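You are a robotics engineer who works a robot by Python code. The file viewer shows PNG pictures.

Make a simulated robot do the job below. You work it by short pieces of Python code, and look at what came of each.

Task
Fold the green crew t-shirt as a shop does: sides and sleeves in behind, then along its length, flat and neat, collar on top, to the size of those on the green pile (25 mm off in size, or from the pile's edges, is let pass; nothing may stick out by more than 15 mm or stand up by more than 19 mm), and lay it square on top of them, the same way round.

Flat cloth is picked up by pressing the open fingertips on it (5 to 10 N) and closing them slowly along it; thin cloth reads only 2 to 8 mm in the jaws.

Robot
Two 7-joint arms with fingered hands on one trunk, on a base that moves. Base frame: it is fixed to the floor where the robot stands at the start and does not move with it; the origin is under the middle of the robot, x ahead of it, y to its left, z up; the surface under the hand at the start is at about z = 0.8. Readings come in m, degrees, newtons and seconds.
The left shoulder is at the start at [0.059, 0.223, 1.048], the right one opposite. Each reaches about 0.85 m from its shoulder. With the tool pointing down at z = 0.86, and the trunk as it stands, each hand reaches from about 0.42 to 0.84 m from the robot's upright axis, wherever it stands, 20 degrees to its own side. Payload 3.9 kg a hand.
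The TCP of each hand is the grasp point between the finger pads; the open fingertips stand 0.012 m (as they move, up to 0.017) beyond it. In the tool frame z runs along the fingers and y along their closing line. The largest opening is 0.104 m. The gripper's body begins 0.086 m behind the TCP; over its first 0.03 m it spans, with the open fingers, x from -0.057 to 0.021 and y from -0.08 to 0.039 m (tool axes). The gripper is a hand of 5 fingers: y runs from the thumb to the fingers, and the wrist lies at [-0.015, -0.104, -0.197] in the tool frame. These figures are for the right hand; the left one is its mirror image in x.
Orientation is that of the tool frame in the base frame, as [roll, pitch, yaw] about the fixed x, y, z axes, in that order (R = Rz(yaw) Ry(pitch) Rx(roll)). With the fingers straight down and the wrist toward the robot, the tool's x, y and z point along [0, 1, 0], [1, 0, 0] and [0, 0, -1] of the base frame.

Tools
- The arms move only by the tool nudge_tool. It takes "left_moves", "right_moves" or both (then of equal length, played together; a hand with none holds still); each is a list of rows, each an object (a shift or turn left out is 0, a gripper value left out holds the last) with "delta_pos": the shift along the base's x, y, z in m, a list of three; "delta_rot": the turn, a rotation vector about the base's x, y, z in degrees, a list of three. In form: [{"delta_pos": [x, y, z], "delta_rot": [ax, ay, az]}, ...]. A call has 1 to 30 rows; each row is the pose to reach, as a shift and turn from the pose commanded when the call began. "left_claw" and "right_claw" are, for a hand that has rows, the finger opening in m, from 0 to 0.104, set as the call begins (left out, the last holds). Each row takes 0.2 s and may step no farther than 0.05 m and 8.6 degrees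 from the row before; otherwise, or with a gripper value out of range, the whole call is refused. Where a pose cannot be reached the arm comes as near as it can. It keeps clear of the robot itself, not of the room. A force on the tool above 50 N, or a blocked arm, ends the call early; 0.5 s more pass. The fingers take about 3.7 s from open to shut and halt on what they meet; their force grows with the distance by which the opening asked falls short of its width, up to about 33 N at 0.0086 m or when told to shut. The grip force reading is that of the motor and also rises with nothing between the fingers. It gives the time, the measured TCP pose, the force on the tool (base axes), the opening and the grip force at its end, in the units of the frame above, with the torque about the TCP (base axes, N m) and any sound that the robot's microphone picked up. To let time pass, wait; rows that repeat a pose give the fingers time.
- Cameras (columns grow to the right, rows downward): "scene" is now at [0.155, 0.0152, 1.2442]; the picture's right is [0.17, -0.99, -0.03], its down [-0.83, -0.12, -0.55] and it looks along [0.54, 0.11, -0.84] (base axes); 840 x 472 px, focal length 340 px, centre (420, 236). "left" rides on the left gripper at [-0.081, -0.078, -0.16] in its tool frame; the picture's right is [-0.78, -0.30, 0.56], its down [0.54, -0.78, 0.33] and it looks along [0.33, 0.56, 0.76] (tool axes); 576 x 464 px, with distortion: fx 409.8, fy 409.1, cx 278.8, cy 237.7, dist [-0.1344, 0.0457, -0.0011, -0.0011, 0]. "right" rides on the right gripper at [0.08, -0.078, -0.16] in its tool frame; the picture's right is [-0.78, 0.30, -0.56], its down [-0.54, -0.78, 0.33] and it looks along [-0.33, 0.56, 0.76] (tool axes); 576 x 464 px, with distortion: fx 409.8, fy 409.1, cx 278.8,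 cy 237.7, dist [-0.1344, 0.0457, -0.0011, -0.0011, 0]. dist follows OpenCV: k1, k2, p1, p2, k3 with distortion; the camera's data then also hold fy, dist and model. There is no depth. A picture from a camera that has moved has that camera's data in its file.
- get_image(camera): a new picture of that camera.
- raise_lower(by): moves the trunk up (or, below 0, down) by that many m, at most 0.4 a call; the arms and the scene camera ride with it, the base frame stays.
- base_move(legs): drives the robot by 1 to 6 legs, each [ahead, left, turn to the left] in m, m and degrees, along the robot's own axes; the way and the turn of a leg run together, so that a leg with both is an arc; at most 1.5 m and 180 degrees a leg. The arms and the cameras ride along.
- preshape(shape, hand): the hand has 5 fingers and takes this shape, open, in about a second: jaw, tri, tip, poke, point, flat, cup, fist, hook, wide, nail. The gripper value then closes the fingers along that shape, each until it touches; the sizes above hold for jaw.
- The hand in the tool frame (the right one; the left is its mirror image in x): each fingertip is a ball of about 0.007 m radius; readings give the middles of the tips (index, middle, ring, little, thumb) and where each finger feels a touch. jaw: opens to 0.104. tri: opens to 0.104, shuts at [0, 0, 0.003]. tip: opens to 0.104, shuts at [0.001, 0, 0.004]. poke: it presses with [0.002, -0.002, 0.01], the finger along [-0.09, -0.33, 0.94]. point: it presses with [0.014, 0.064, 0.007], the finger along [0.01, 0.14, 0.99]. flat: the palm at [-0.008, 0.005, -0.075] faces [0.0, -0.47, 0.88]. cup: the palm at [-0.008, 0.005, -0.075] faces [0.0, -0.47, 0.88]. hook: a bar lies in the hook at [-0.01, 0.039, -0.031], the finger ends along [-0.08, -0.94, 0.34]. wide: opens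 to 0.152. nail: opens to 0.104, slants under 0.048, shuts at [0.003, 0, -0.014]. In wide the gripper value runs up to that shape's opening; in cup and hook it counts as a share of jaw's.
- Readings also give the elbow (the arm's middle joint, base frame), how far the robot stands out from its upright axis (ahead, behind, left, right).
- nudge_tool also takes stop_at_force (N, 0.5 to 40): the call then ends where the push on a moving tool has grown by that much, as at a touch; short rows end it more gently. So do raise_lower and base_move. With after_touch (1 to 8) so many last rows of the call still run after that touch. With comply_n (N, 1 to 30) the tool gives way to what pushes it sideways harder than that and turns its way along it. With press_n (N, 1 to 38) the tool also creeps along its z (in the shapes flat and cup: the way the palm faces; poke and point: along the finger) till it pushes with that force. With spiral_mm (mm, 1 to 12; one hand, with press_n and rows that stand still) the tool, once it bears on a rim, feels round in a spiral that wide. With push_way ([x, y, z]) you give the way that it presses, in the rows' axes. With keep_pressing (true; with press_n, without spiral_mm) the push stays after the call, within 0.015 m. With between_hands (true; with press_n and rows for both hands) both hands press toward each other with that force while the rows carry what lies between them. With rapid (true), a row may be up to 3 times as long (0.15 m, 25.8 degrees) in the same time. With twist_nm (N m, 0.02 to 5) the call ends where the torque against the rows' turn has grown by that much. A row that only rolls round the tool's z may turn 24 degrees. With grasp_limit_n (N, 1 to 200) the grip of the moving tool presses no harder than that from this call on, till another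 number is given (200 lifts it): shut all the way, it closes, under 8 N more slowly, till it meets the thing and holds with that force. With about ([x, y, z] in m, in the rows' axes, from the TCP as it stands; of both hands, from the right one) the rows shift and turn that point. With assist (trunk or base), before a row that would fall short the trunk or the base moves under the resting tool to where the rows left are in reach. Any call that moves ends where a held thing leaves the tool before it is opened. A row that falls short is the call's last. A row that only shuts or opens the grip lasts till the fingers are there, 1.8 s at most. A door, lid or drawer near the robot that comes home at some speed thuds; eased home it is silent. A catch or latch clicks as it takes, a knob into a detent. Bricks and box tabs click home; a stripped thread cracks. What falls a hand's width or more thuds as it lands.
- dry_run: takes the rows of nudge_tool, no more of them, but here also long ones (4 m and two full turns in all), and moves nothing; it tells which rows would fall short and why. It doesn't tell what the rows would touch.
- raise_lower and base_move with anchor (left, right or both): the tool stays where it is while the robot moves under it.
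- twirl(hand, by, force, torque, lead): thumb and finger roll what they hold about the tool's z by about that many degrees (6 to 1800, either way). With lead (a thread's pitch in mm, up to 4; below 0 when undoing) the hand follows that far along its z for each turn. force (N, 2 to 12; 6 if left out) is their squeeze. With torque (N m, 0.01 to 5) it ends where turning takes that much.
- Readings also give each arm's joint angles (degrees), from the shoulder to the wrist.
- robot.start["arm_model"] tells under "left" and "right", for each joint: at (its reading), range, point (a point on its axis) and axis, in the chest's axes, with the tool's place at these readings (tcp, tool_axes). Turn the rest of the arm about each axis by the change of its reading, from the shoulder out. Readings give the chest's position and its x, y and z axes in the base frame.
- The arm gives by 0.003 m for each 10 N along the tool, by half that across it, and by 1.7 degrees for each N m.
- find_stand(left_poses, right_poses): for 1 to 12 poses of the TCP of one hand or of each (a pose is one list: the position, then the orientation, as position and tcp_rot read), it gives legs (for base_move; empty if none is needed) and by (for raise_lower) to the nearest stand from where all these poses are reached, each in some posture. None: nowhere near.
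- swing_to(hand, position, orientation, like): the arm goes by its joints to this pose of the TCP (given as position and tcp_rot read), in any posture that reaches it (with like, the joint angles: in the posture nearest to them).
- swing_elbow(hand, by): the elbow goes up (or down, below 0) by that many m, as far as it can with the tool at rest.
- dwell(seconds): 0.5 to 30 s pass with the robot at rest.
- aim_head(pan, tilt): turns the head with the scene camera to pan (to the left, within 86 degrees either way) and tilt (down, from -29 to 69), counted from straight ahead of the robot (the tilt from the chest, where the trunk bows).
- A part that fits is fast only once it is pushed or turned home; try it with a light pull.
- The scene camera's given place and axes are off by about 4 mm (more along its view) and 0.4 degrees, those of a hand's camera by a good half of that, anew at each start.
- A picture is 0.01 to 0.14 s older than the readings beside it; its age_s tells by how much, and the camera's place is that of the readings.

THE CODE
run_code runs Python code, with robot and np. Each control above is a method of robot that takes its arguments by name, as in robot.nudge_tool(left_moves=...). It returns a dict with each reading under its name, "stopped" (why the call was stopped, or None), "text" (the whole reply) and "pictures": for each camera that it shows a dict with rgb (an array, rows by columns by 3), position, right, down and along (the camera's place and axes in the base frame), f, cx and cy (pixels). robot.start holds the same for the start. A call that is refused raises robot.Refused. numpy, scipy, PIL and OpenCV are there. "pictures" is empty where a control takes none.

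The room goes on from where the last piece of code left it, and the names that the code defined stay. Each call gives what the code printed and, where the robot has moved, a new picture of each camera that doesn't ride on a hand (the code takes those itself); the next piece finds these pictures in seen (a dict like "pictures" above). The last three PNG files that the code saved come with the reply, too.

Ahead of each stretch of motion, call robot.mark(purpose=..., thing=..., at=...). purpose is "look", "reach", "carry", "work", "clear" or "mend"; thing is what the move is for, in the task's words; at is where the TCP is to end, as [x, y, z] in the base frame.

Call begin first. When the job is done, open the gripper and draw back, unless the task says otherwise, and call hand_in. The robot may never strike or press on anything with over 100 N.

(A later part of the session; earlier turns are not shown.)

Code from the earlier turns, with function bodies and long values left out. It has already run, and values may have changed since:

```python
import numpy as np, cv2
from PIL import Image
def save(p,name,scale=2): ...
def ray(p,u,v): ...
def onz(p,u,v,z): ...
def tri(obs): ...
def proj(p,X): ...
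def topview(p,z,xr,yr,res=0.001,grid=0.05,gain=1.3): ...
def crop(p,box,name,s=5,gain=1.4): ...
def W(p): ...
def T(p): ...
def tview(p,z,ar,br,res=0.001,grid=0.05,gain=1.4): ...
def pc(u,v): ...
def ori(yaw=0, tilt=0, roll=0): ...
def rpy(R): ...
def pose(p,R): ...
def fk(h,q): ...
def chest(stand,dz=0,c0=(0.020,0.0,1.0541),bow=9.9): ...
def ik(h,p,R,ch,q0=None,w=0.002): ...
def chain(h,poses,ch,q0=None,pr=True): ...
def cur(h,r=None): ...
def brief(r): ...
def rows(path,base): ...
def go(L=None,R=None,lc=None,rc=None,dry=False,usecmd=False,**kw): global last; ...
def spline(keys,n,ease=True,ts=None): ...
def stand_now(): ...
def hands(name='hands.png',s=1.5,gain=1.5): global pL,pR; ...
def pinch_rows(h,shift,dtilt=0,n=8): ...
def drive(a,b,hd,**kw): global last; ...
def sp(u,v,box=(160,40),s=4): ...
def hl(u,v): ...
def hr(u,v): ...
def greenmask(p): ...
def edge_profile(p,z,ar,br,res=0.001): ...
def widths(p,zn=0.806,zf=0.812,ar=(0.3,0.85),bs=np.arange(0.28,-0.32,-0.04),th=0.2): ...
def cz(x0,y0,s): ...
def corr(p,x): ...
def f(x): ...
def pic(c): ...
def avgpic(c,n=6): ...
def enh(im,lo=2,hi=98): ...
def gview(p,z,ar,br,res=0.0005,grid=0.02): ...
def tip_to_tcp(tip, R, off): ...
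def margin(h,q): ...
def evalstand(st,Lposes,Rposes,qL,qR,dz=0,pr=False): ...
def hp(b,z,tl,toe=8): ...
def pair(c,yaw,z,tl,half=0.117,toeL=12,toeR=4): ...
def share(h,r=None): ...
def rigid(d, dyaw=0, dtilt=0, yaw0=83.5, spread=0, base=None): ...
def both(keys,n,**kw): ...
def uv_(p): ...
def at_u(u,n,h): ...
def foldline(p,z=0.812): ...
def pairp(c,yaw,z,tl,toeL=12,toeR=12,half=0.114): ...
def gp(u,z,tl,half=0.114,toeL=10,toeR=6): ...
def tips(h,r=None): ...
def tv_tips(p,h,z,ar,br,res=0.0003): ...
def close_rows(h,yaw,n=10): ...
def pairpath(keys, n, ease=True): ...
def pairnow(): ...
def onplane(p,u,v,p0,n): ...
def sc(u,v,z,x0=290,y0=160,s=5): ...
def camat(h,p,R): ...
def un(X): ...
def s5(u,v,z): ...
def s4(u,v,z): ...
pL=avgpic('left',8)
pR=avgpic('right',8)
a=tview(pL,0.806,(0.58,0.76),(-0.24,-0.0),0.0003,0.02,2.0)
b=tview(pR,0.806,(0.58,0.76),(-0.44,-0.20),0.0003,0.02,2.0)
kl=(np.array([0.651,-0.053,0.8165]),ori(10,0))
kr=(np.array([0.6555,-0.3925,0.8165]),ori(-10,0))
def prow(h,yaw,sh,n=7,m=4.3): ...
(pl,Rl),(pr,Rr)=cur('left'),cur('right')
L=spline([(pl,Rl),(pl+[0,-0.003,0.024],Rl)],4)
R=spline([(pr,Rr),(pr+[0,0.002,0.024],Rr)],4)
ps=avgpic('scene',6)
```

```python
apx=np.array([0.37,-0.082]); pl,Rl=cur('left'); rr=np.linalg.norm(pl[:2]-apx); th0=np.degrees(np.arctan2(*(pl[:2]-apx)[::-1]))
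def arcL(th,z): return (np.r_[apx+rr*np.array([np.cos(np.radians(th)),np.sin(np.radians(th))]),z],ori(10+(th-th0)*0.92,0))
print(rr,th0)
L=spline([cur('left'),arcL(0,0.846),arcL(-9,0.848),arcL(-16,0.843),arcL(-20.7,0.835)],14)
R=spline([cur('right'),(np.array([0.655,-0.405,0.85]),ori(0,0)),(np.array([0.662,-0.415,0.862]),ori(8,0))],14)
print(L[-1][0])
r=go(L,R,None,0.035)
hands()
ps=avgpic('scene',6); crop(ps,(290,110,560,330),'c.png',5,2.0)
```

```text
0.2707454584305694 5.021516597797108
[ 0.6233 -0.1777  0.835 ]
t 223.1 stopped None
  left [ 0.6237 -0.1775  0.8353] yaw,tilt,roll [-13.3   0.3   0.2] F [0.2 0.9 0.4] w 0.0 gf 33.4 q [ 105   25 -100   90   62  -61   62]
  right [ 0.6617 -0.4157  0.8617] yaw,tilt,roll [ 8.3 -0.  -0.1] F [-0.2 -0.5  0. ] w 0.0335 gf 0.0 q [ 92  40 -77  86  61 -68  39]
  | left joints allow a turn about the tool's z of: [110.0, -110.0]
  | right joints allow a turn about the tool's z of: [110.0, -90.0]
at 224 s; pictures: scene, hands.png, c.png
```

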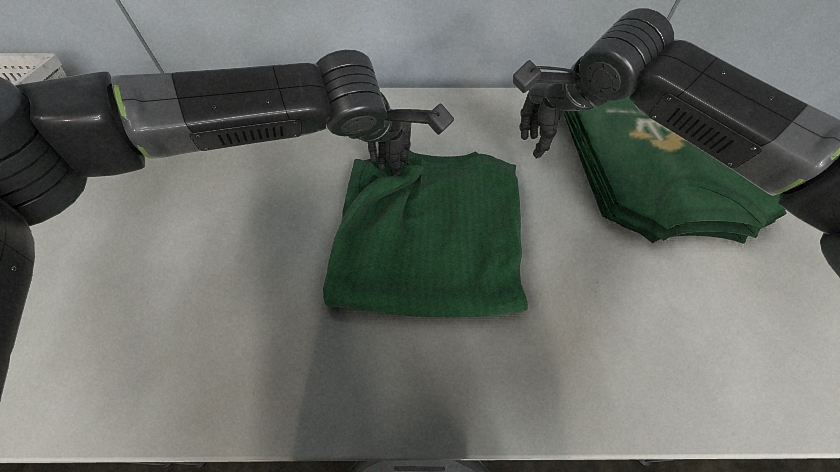

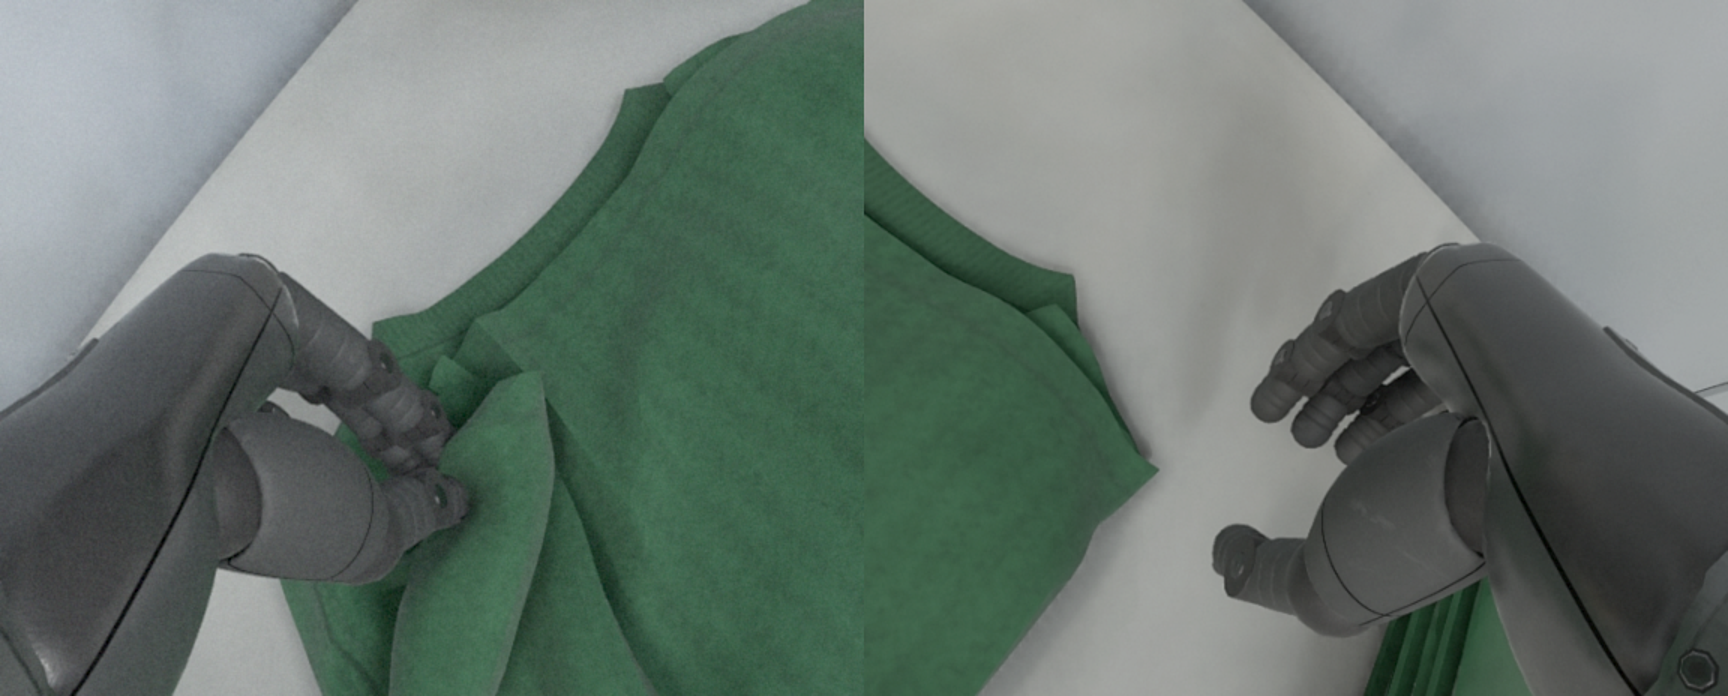

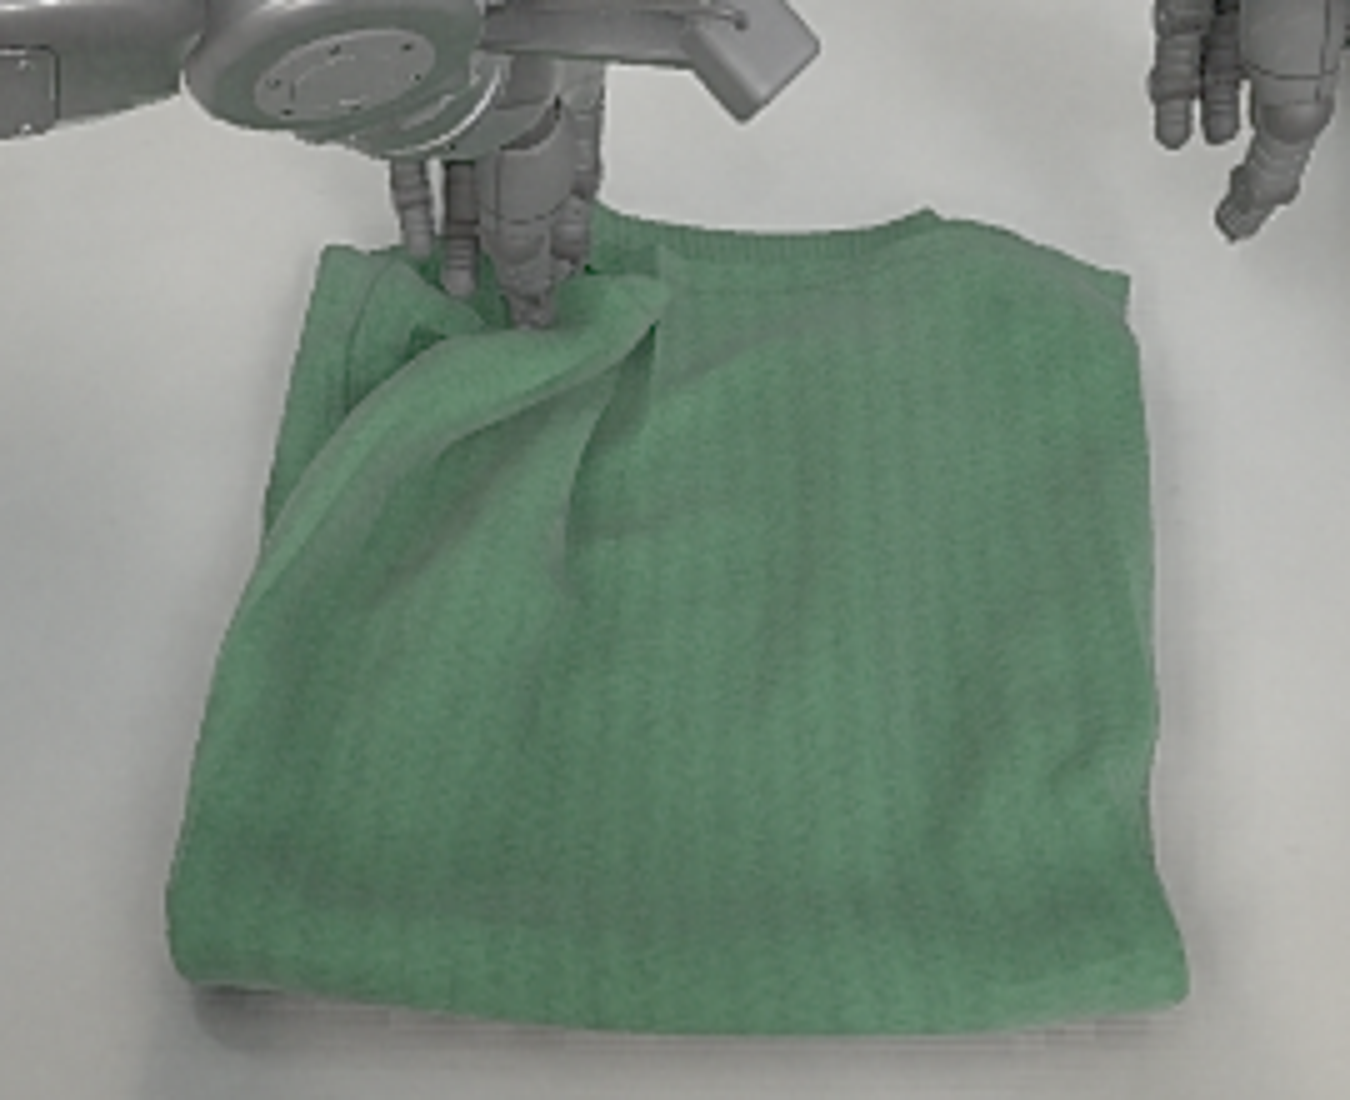

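```python
pL=avgpic('left',10);pR=avgpic('right',8);ps=avgpic('scene',12)
crop(pL,(170,150,470,464),'c.png',4,2.4)
crop(ps,(315,135,455,260),'c2.png',9,2.3)
Image.fromarray(tview(ps,0.815,(0.32,0.76),(-0.46,0.02),0.0005,0.05,2.0)).save('tv2.png')
```

```text
at 224 s; pictures: c.png, c2.png, tv2.png
```

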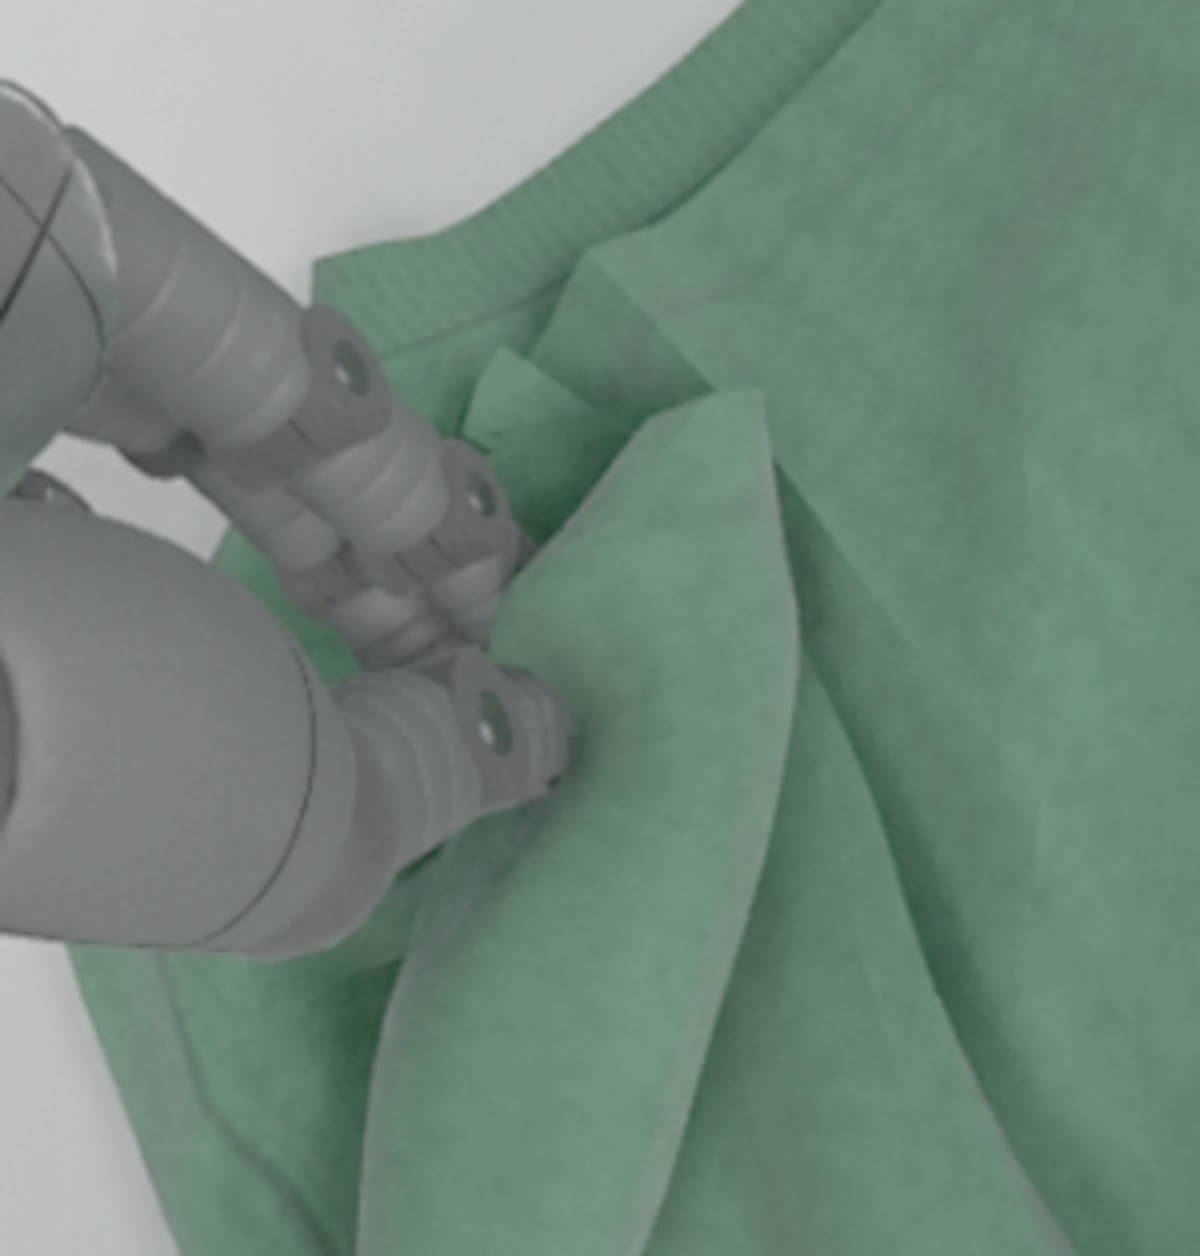

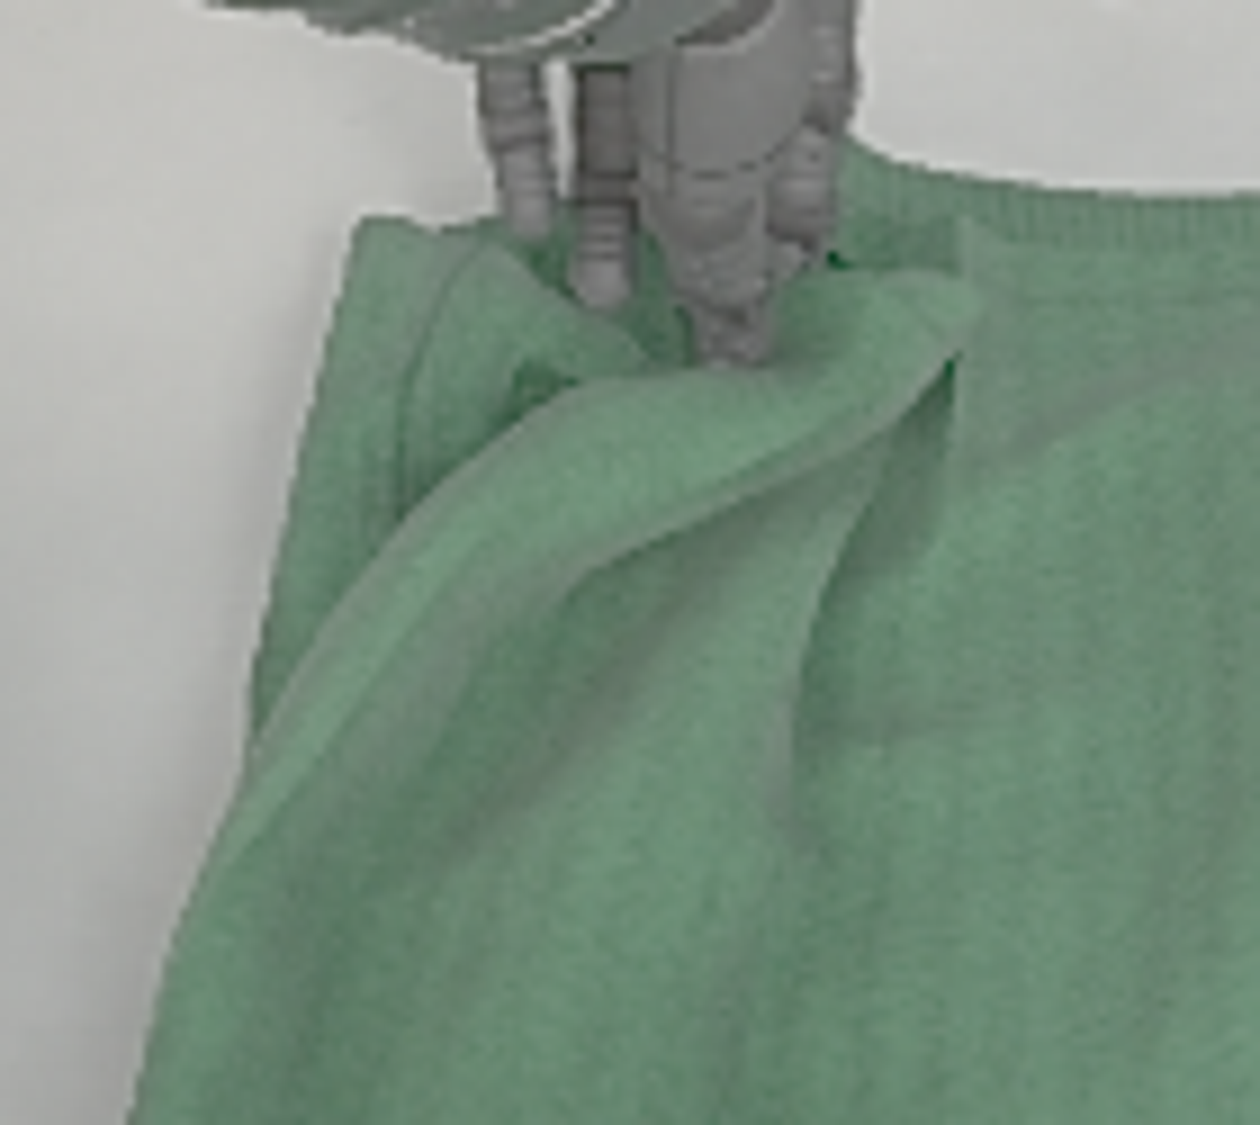

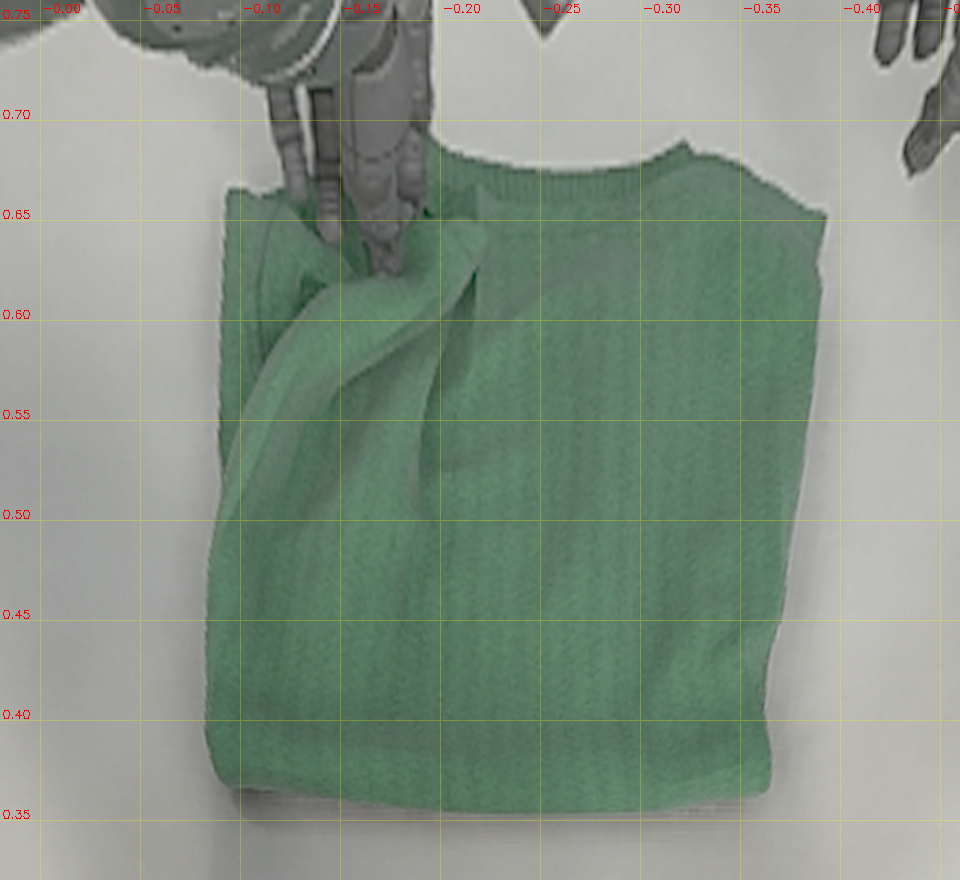

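```python
b=tview(pR,0.806,(0.52,0.74),(-0.46,-0.24),0.0003,0.02,2.0)
Image.fromarray(b).save('tv.png')
crop(pR,(40,150,300,464),'c.png',4,2.2)
print(T(pR['position']))
for z in (0.803,0.812):
    print([np.round(T(onz(pR,(u-864)/1.5,v/1.5,z)),3) for u,v in [(1158,468),(1098,527),(1080,570),(982,693)]])
```

```text
[ 0.5726 -0.347   1.0207]
[array([ 0.663, -0.398,  0.803]), array([ 0.631, -0.392,  0.803]), array([ 0.616, -0.395,  0.803]), array([ 0.569, -0.39 ,  0.803])]
[array([ 0.659, -0.396,  0.812]), array([ 0.629, -0.39 ,  0.812]), array([ 0.614, -0.393,  0.812]), array([ 0.569, -0.389,  0.812])]
at 224 s; pictures: tv.png, c.png
```

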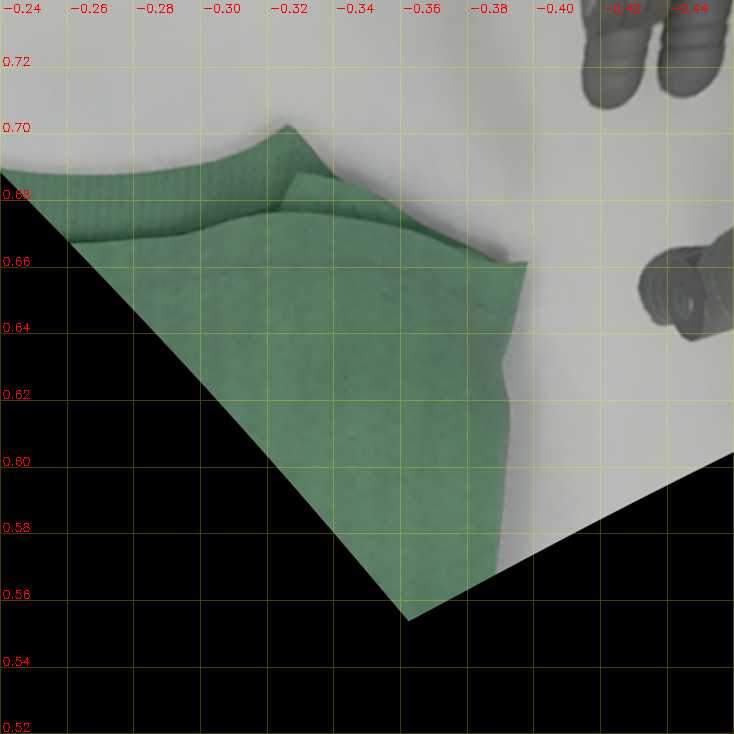

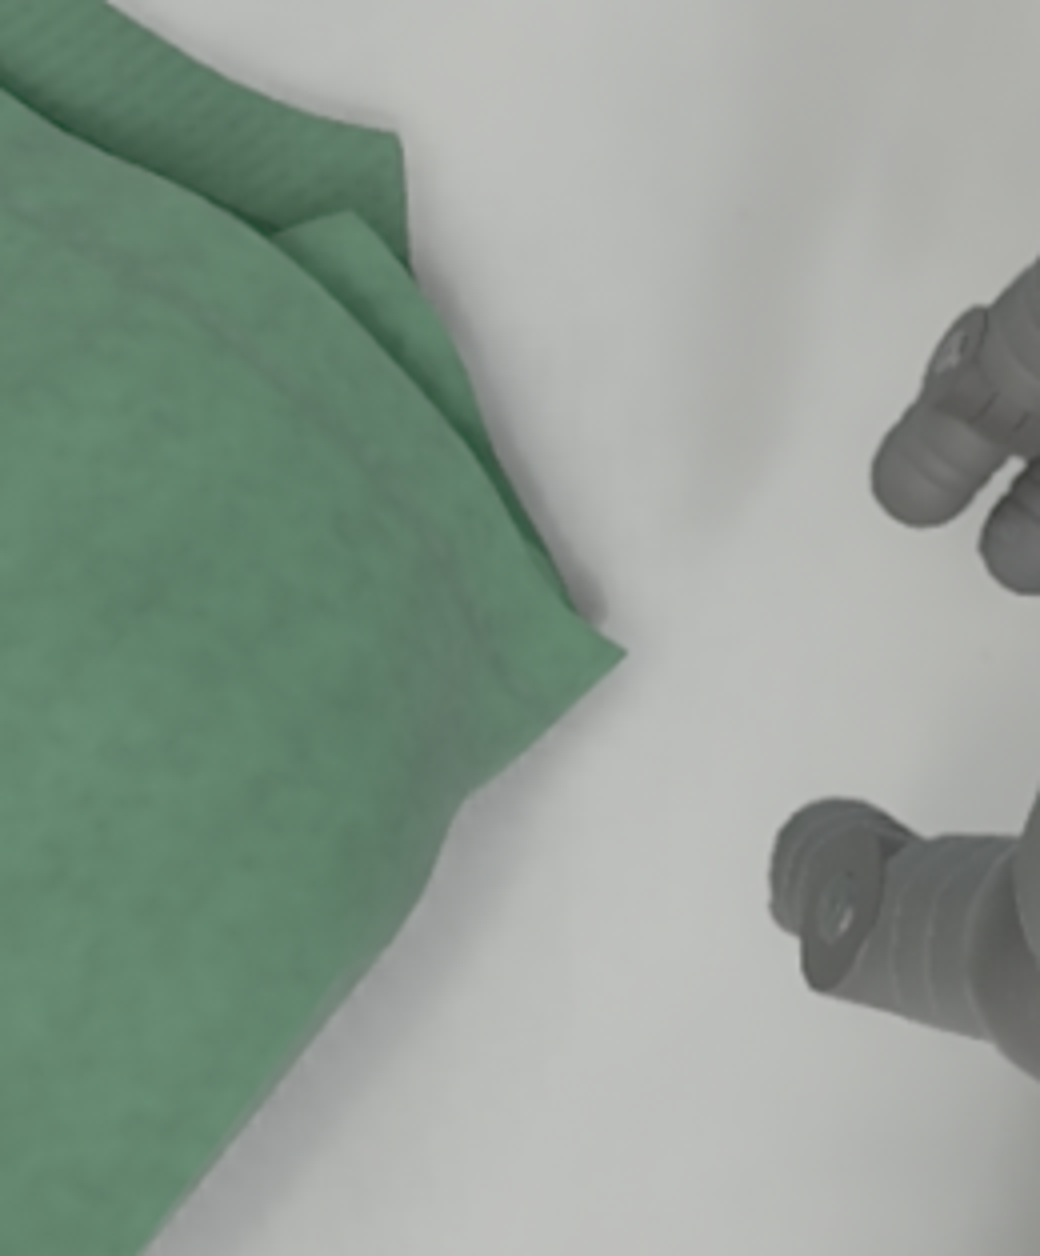

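```python
Rr=ori(-10,-8); off=[0.006,0.0175,0.004]
t0=np.array([0.649,-0.3885,0.8125]); p0=tip_to_tcp(t0,Rr,off)
r=go(None,spline([cur('right'),(p0+[0.002,-0.003,0.022],ori(-6,-6)),(p0,Rr)],7),None,0.024)
p1=cur('right')[0]
r=go(None,[(p1,Rr)]+spline([(p1,Rr),(p1+[0.010,-0.034,0],Rr)],5),press_n=2.5,push_way=[0,0,-1])
print(tips('right'))
hands()
```

```text
t 225.7 stopped None
  left [ 0.6235 -0.1777  0.8351] yaw,tilt,roll [-13.3   0.2   0.2] F [0.1 0.8 0.4] w 0.0 gf 33.2 q [ 105   25 -100   90   62  -61   62]
  right [ 0.6319 -0.3915  0.8194] yaw,tilt,roll [-10.   -8.   -0.2] F [-0.2 -0.4 -0.3] w 0.0246 gf 0.0 q [ 91  34 -80  86  57 -80  62]
  | right joints allow a turn about the tool's z of: [90.0, -110.0]
t 227.3 stopped None
  left [ 0.6233 -0.1777  0.8352] yaw,tilt,roll [-13.3   0.3   0.2] F [0.3 1.  0.4] w 0.0 gf 33.0 q [ 105   25 -100   90   62  -61   62]
  right [ 0.6423 -0.425   0.8136] yaw,tilt,roll [-10.3  -8.1   0.4] F [-0.4  0.1  1.6] w 0.0242 gf 0.1 q [ 90  37 -79  84  58 -78  58]
  | right_touch: [[0.0106, 0.0188, 0.0116], [-0.0077, 0.0168, 0.0128], -, -, -]
  | right joints allow a turn about the tool's z of: [90.0, -100.0]
[[ 0.6621 -0.4224  0.8068]
 [ 0.6581 -0.438   0.8065]
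 [ 0.6565 -0.4564  0.8101]
 [ 0.6576 -0.4718  0.8233]
 [ 0.6226 -0.4223  0.8135]]
at 227 s; pictures: scene, hands.png
```

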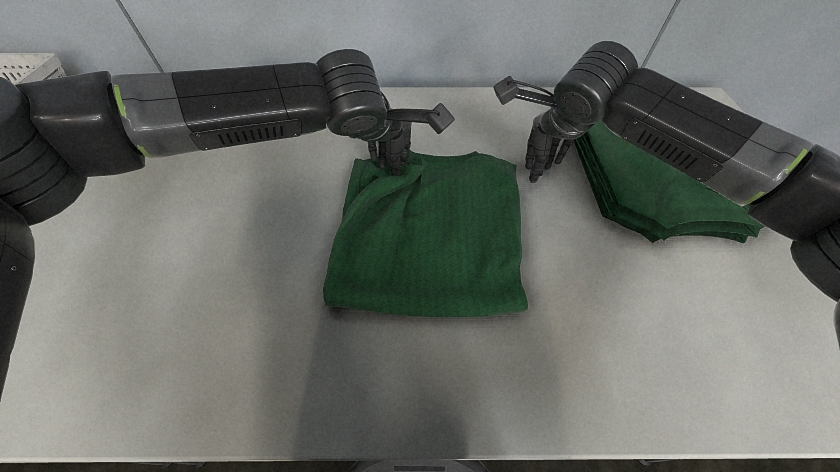

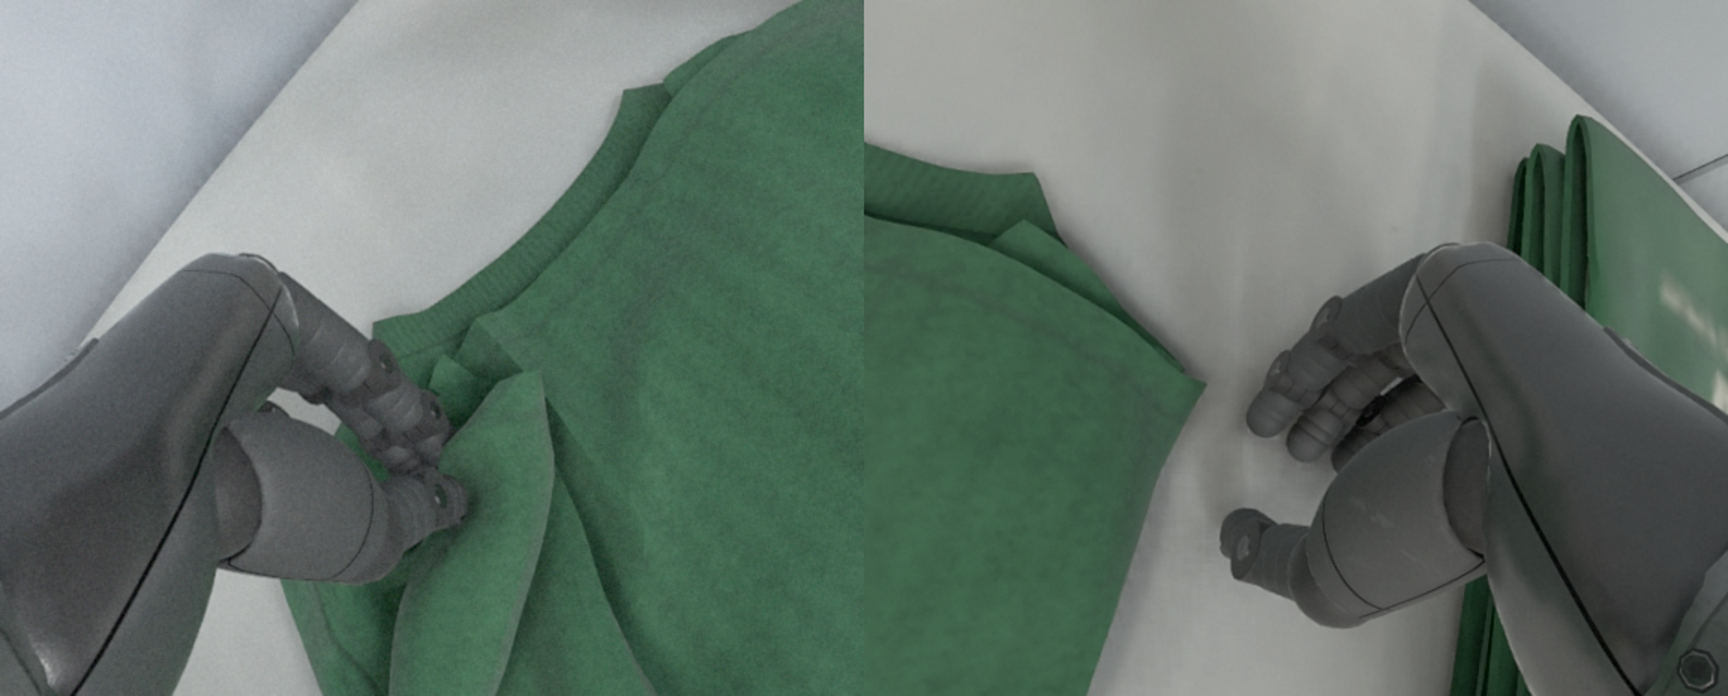

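```python
Rr=ori(-10,-8); off=[0.006,0.0185,0.004]
t0=np.array([0.657,-0.338,0.830]); p0=tip_to_tcp(t0,Rr,off)
pl,Rl=cur('left'); kl=(np.array([0.637,-0.110,0.8235]),ori(0,0))
L=spline([(pl,Rl),(np.array([0.632,-0.145,0.84]),ori(-7,0)),(kl[0]+[0,0,0.009],ori(0,0)),kl],10)
pr=cur('right')[0]
R=spline([cur('right'),(pr+[0,0.008,0.028],Rr),(p0+[0,-0.02,0.016],Rr),(p0,Rr)],10)
r=go(L,R)
r=go([cur('left')]*3,None,press_n=4,keep_pressing=True)
hands()
ps=avgpic('scene',6); crop(ps,(290,110,560,330),'c.png',5,2.0)
```

```text
t 230.3 stopped None
  left [ 0.6374 -0.1094  0.8232] yaw,tilt,roll [-0.6 -0.4 -0.4] F [0.2 0.4 0.8] w 0.0 gf 32.7 q [ 104   31 -101   91   59  -64   69]
  right [ 0.6382 -0.3408  0.8351] yaw,tilt,roll [-9.9 -8.  -0.2] F [-0.2 -0.8 -0.5] w 0.0242 gf 0.0 q [ 93  27 -79  82  56 -84  64]
  | left joints allow a turn about the tool's z of: [110.0, -110.0]
  | right joints allow a turn about the tool's z of: [80.0, -110.0]
t 231.3 stopped None
  left [ 0.6374 -0.1093  0.8208] yaw,tilt,roll [-0.6 -0.3 -0.4] F [-0.   0.8  2. ] w 0.0 gf 33.2 q [ 104   31 -101   90   59  -64   69]
  right [ 0.6381 -0.3408  0.8354] yaw,tilt,roll [-9.9 -8.  -0.1] F [-0.3 -0.7 -0.4] w 0.0242 gf 0.1 q [ 93  27 -79  82  56 -84  64]
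  | left joints allow a turn about the tool's z of: [110.0, -110.0]
at 231 s; pictures: scene, hands.png, c.png
```

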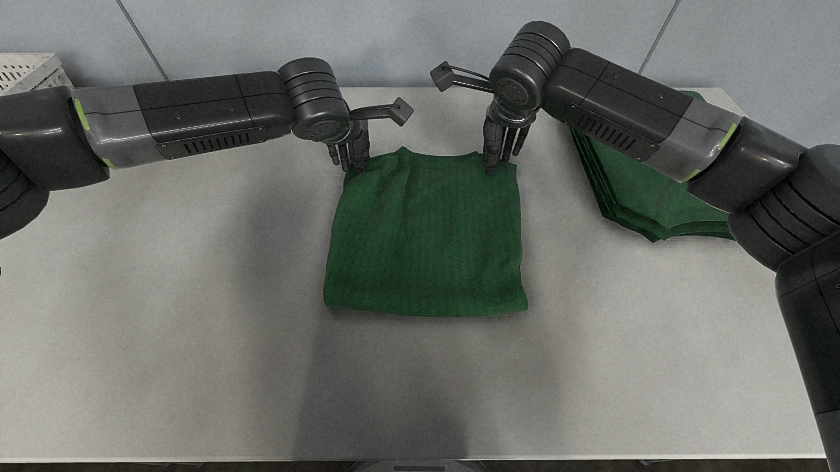

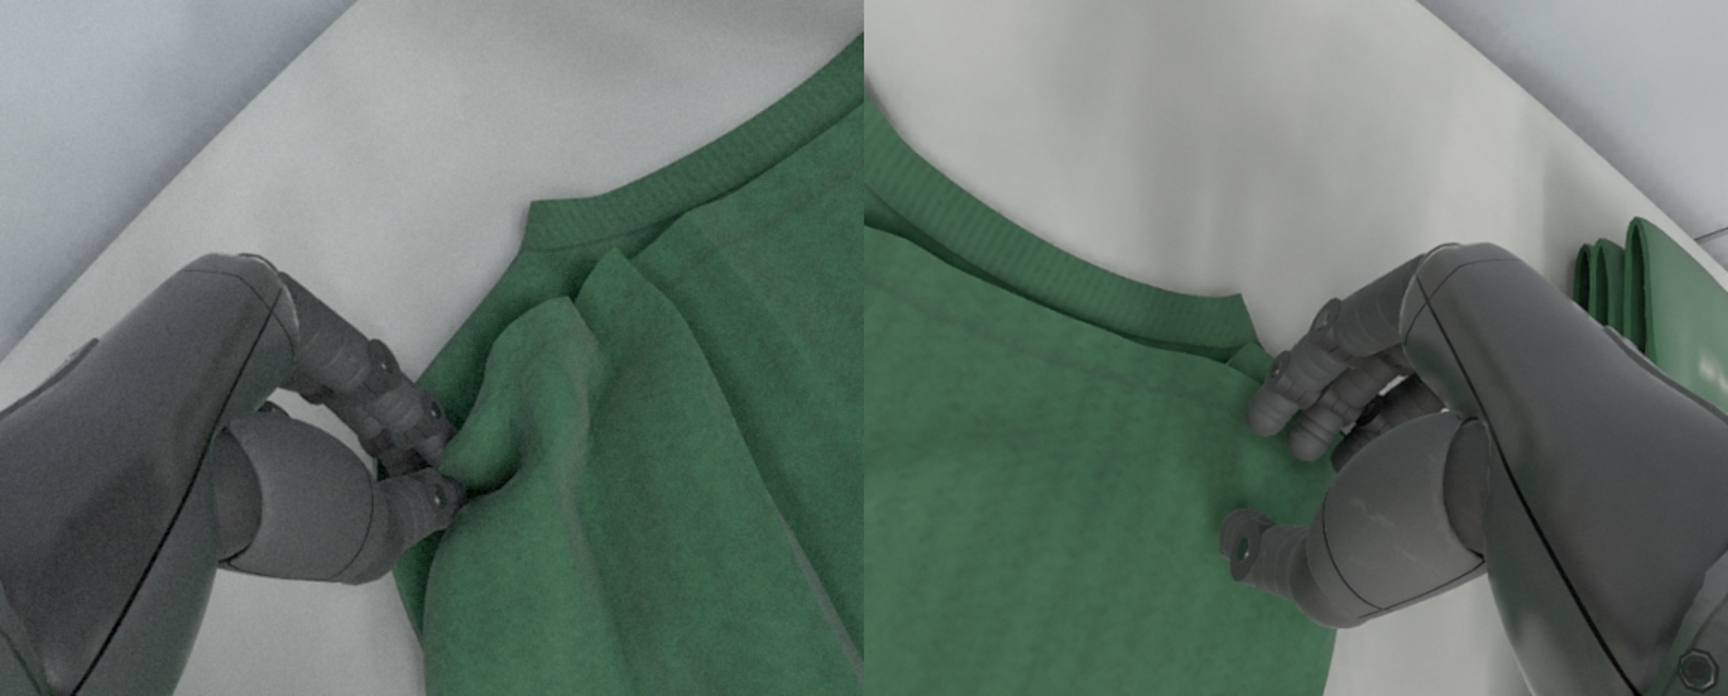

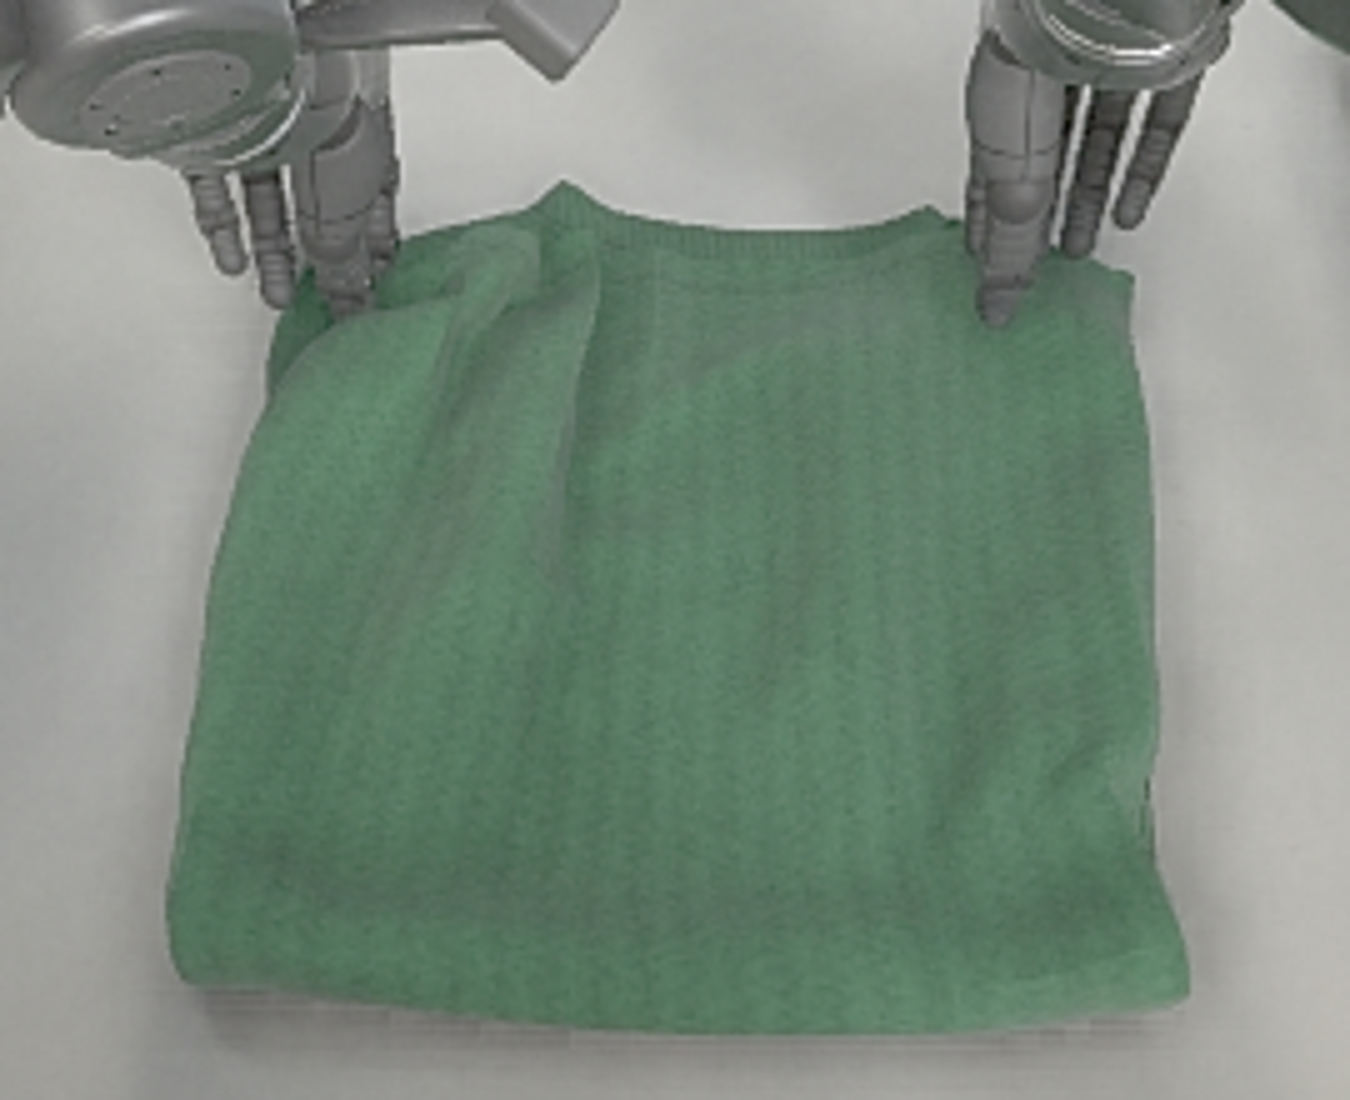

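```python
p1=tip_to_tcp([0.657,-0.338,0.8148],Rr,off)
r=go(None,spline([cur('right'),(p1,Rr)],3))
p1=cur('right')[0]
r=go(None,[(p1,Rr)]*3+spline([(p1,Rr),(p1+[0.001,-0.032,-0.0005],Rr)],6),press_n=2,push_way=[0,0,-1])
print(tips('right'))
hands()
ps=avgpic('scene',6); crop(ps,(290,110,560,330),'c.png',5,2.0)
```

```text
t 232.4 stopped None
  left [ 0.6373 -0.1099  0.8199] yaw,tilt,roll [-0.6 -0.3 -0.4] F [-0.1  1.1  3.1] w 0.0 gf 33.0 q [ 104   31 -101   90   59  -64   69]
  right [ 0.6384 -0.3408  0.8217] yaw,tilt,roll [-9.9 -7.9 -0.1] F [-0.2 -1.   1.6] w 0.0257 gf 0.1 q [ 91  27 -80  82  55 -83  65]
  | right joints allow a turn about the tool's z of: [80.0, -110.0]
t 234.8 stopped None
  left [ 0.6372 -0.1099  0.8192] yaw,tilt,roll [-0.6 -0.3 -0.5] F [0.3 0.3 3.8] w 0.0 gf 33.0 q [ 104   31 -101   90   59  -64   69]
  right [ 0.6394 -0.3719  0.8211] yaw,tilt,roll [-9.8 -7.9 -0.1] F [-0.4  1.8  2.3] w 0.025 gf 0.1 q [ 91  31 -79  84  56 -81  62]
  | right joints allow a turn about the tool's z of: [90.0, -110.0]
[[ 0.6591 -0.3692  0.8146]
 [ 0.6554 -0.3848  0.8142]
 [ 0.654  -0.4032  0.8179]
 [ 0.6552 -0.4184  0.8313]
 [ 0.6195 -0.3683  0.8208]]
at 236 s; pictures: scene, hands.png, c.png
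```

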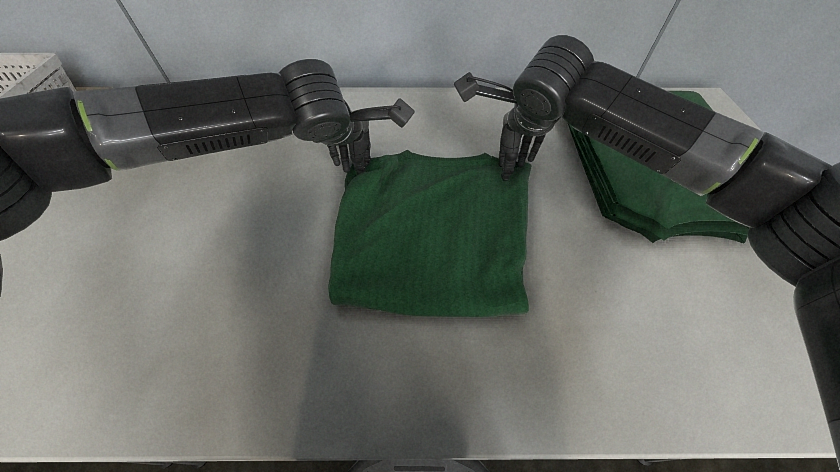

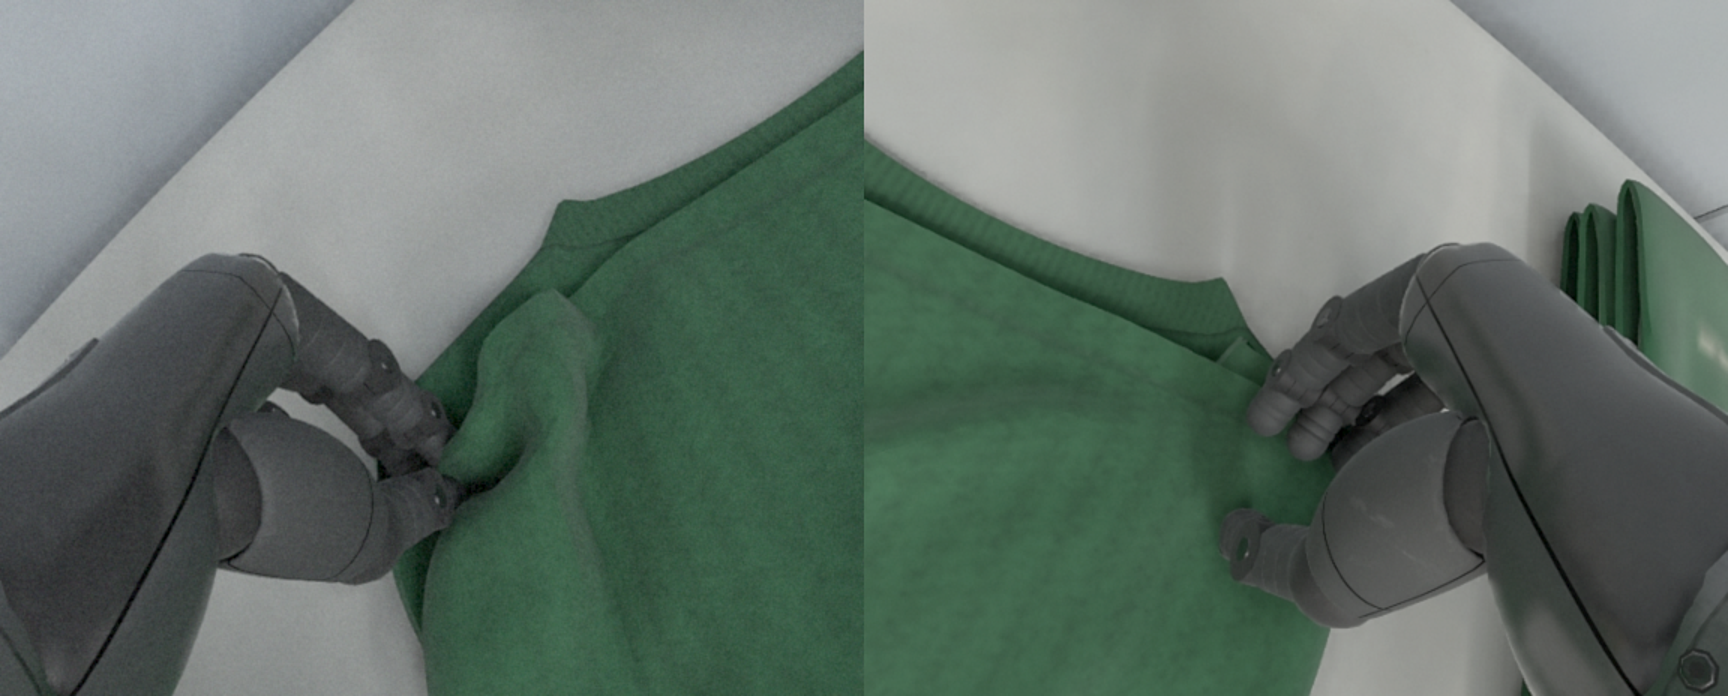

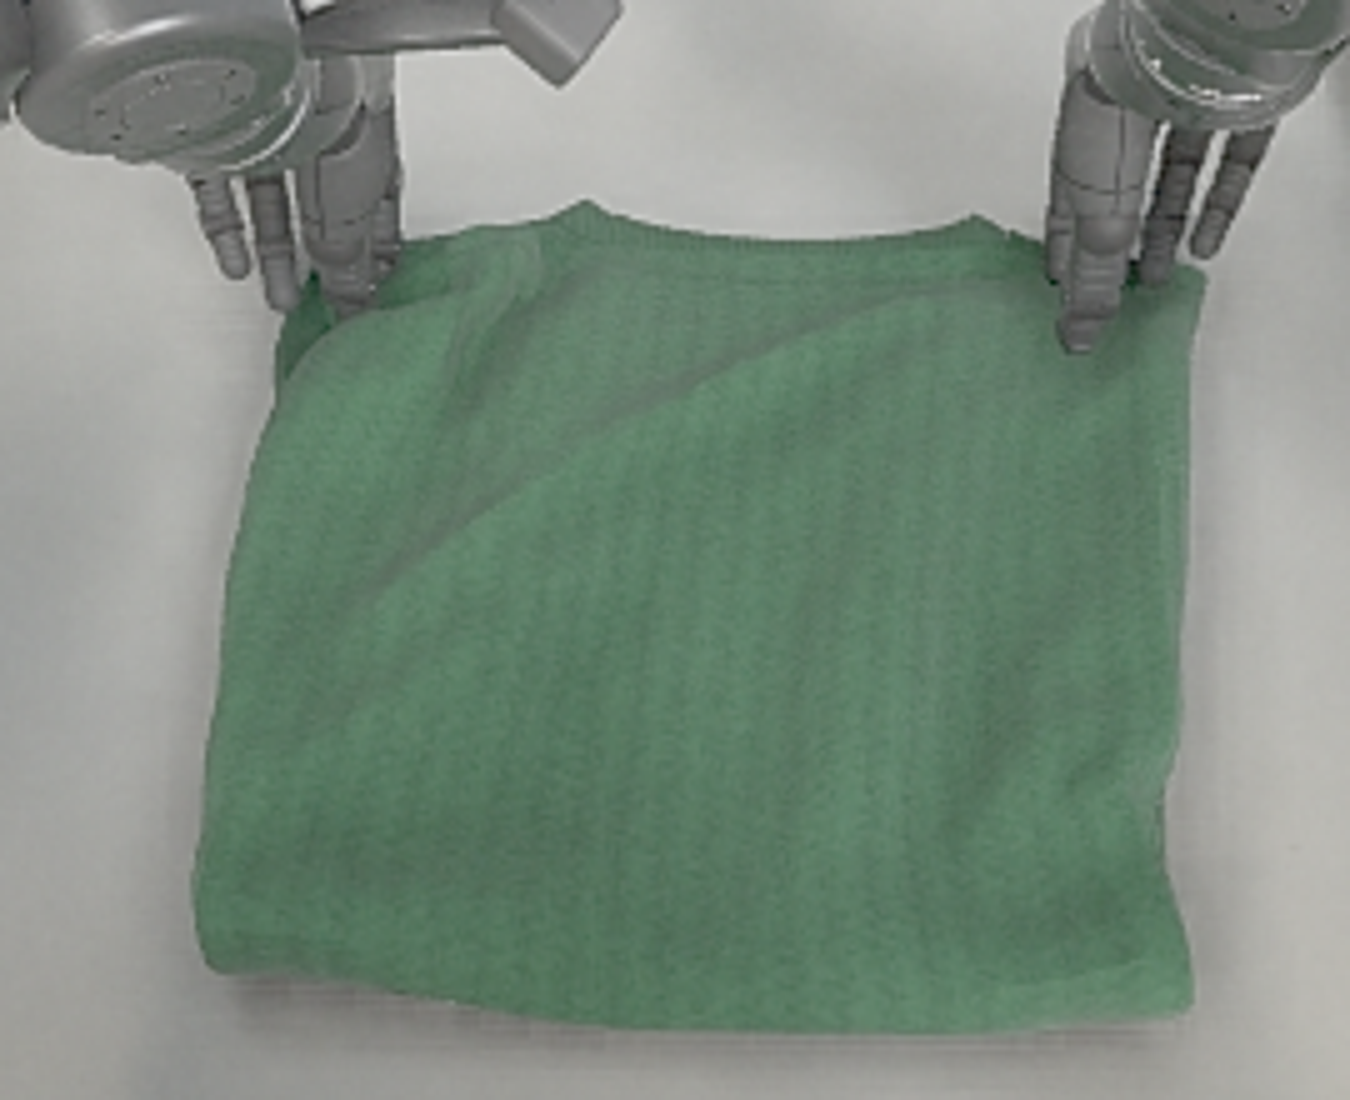

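```python
p1,Rr=cur('right')
R=spline([(p1,Rr),(p1+[0,0.026,0],Rr)],5)+spline([(p1+[0,0.026,0],Rr),(p1+[0.005,0.026,0.03],Rr),(np.array([0.665,-0.385,0.885]),ori(0,-3))],5)
r=go(None,R)
pL=avgpic('left',8);pR=avgpic('right',8);ps=avgpic('scene',10)
crop(pL,(230,100,500,464),'c.png',3,2.3)
crop(ps,(290,110,560,330),'c2.png',5,2.0)
```

```text
t 238.1 stopped None
  left [ 0.6372 -0.1105  0.8193] yaw,tilt,roll [-0.6 -0.3 -0.5] F [0.1 0.8 3.8] w 0.0 gf 33.2 q [ 104   31 -101   90   59  -64   69]
  right [ 0.6649 -0.3866  0.8843] yaw,tilt,roll [-0.2 -3.   0.1] F [-0.2 -0.5 -0.3] w 0.0254 gf 0.1 q [ 95  33 -76  82  59 -78  48]
  | right joints allow a turn about the tool's z of: [90.0, -90.0]
at 238 s; pictures: scene, c.png, c2.png
```

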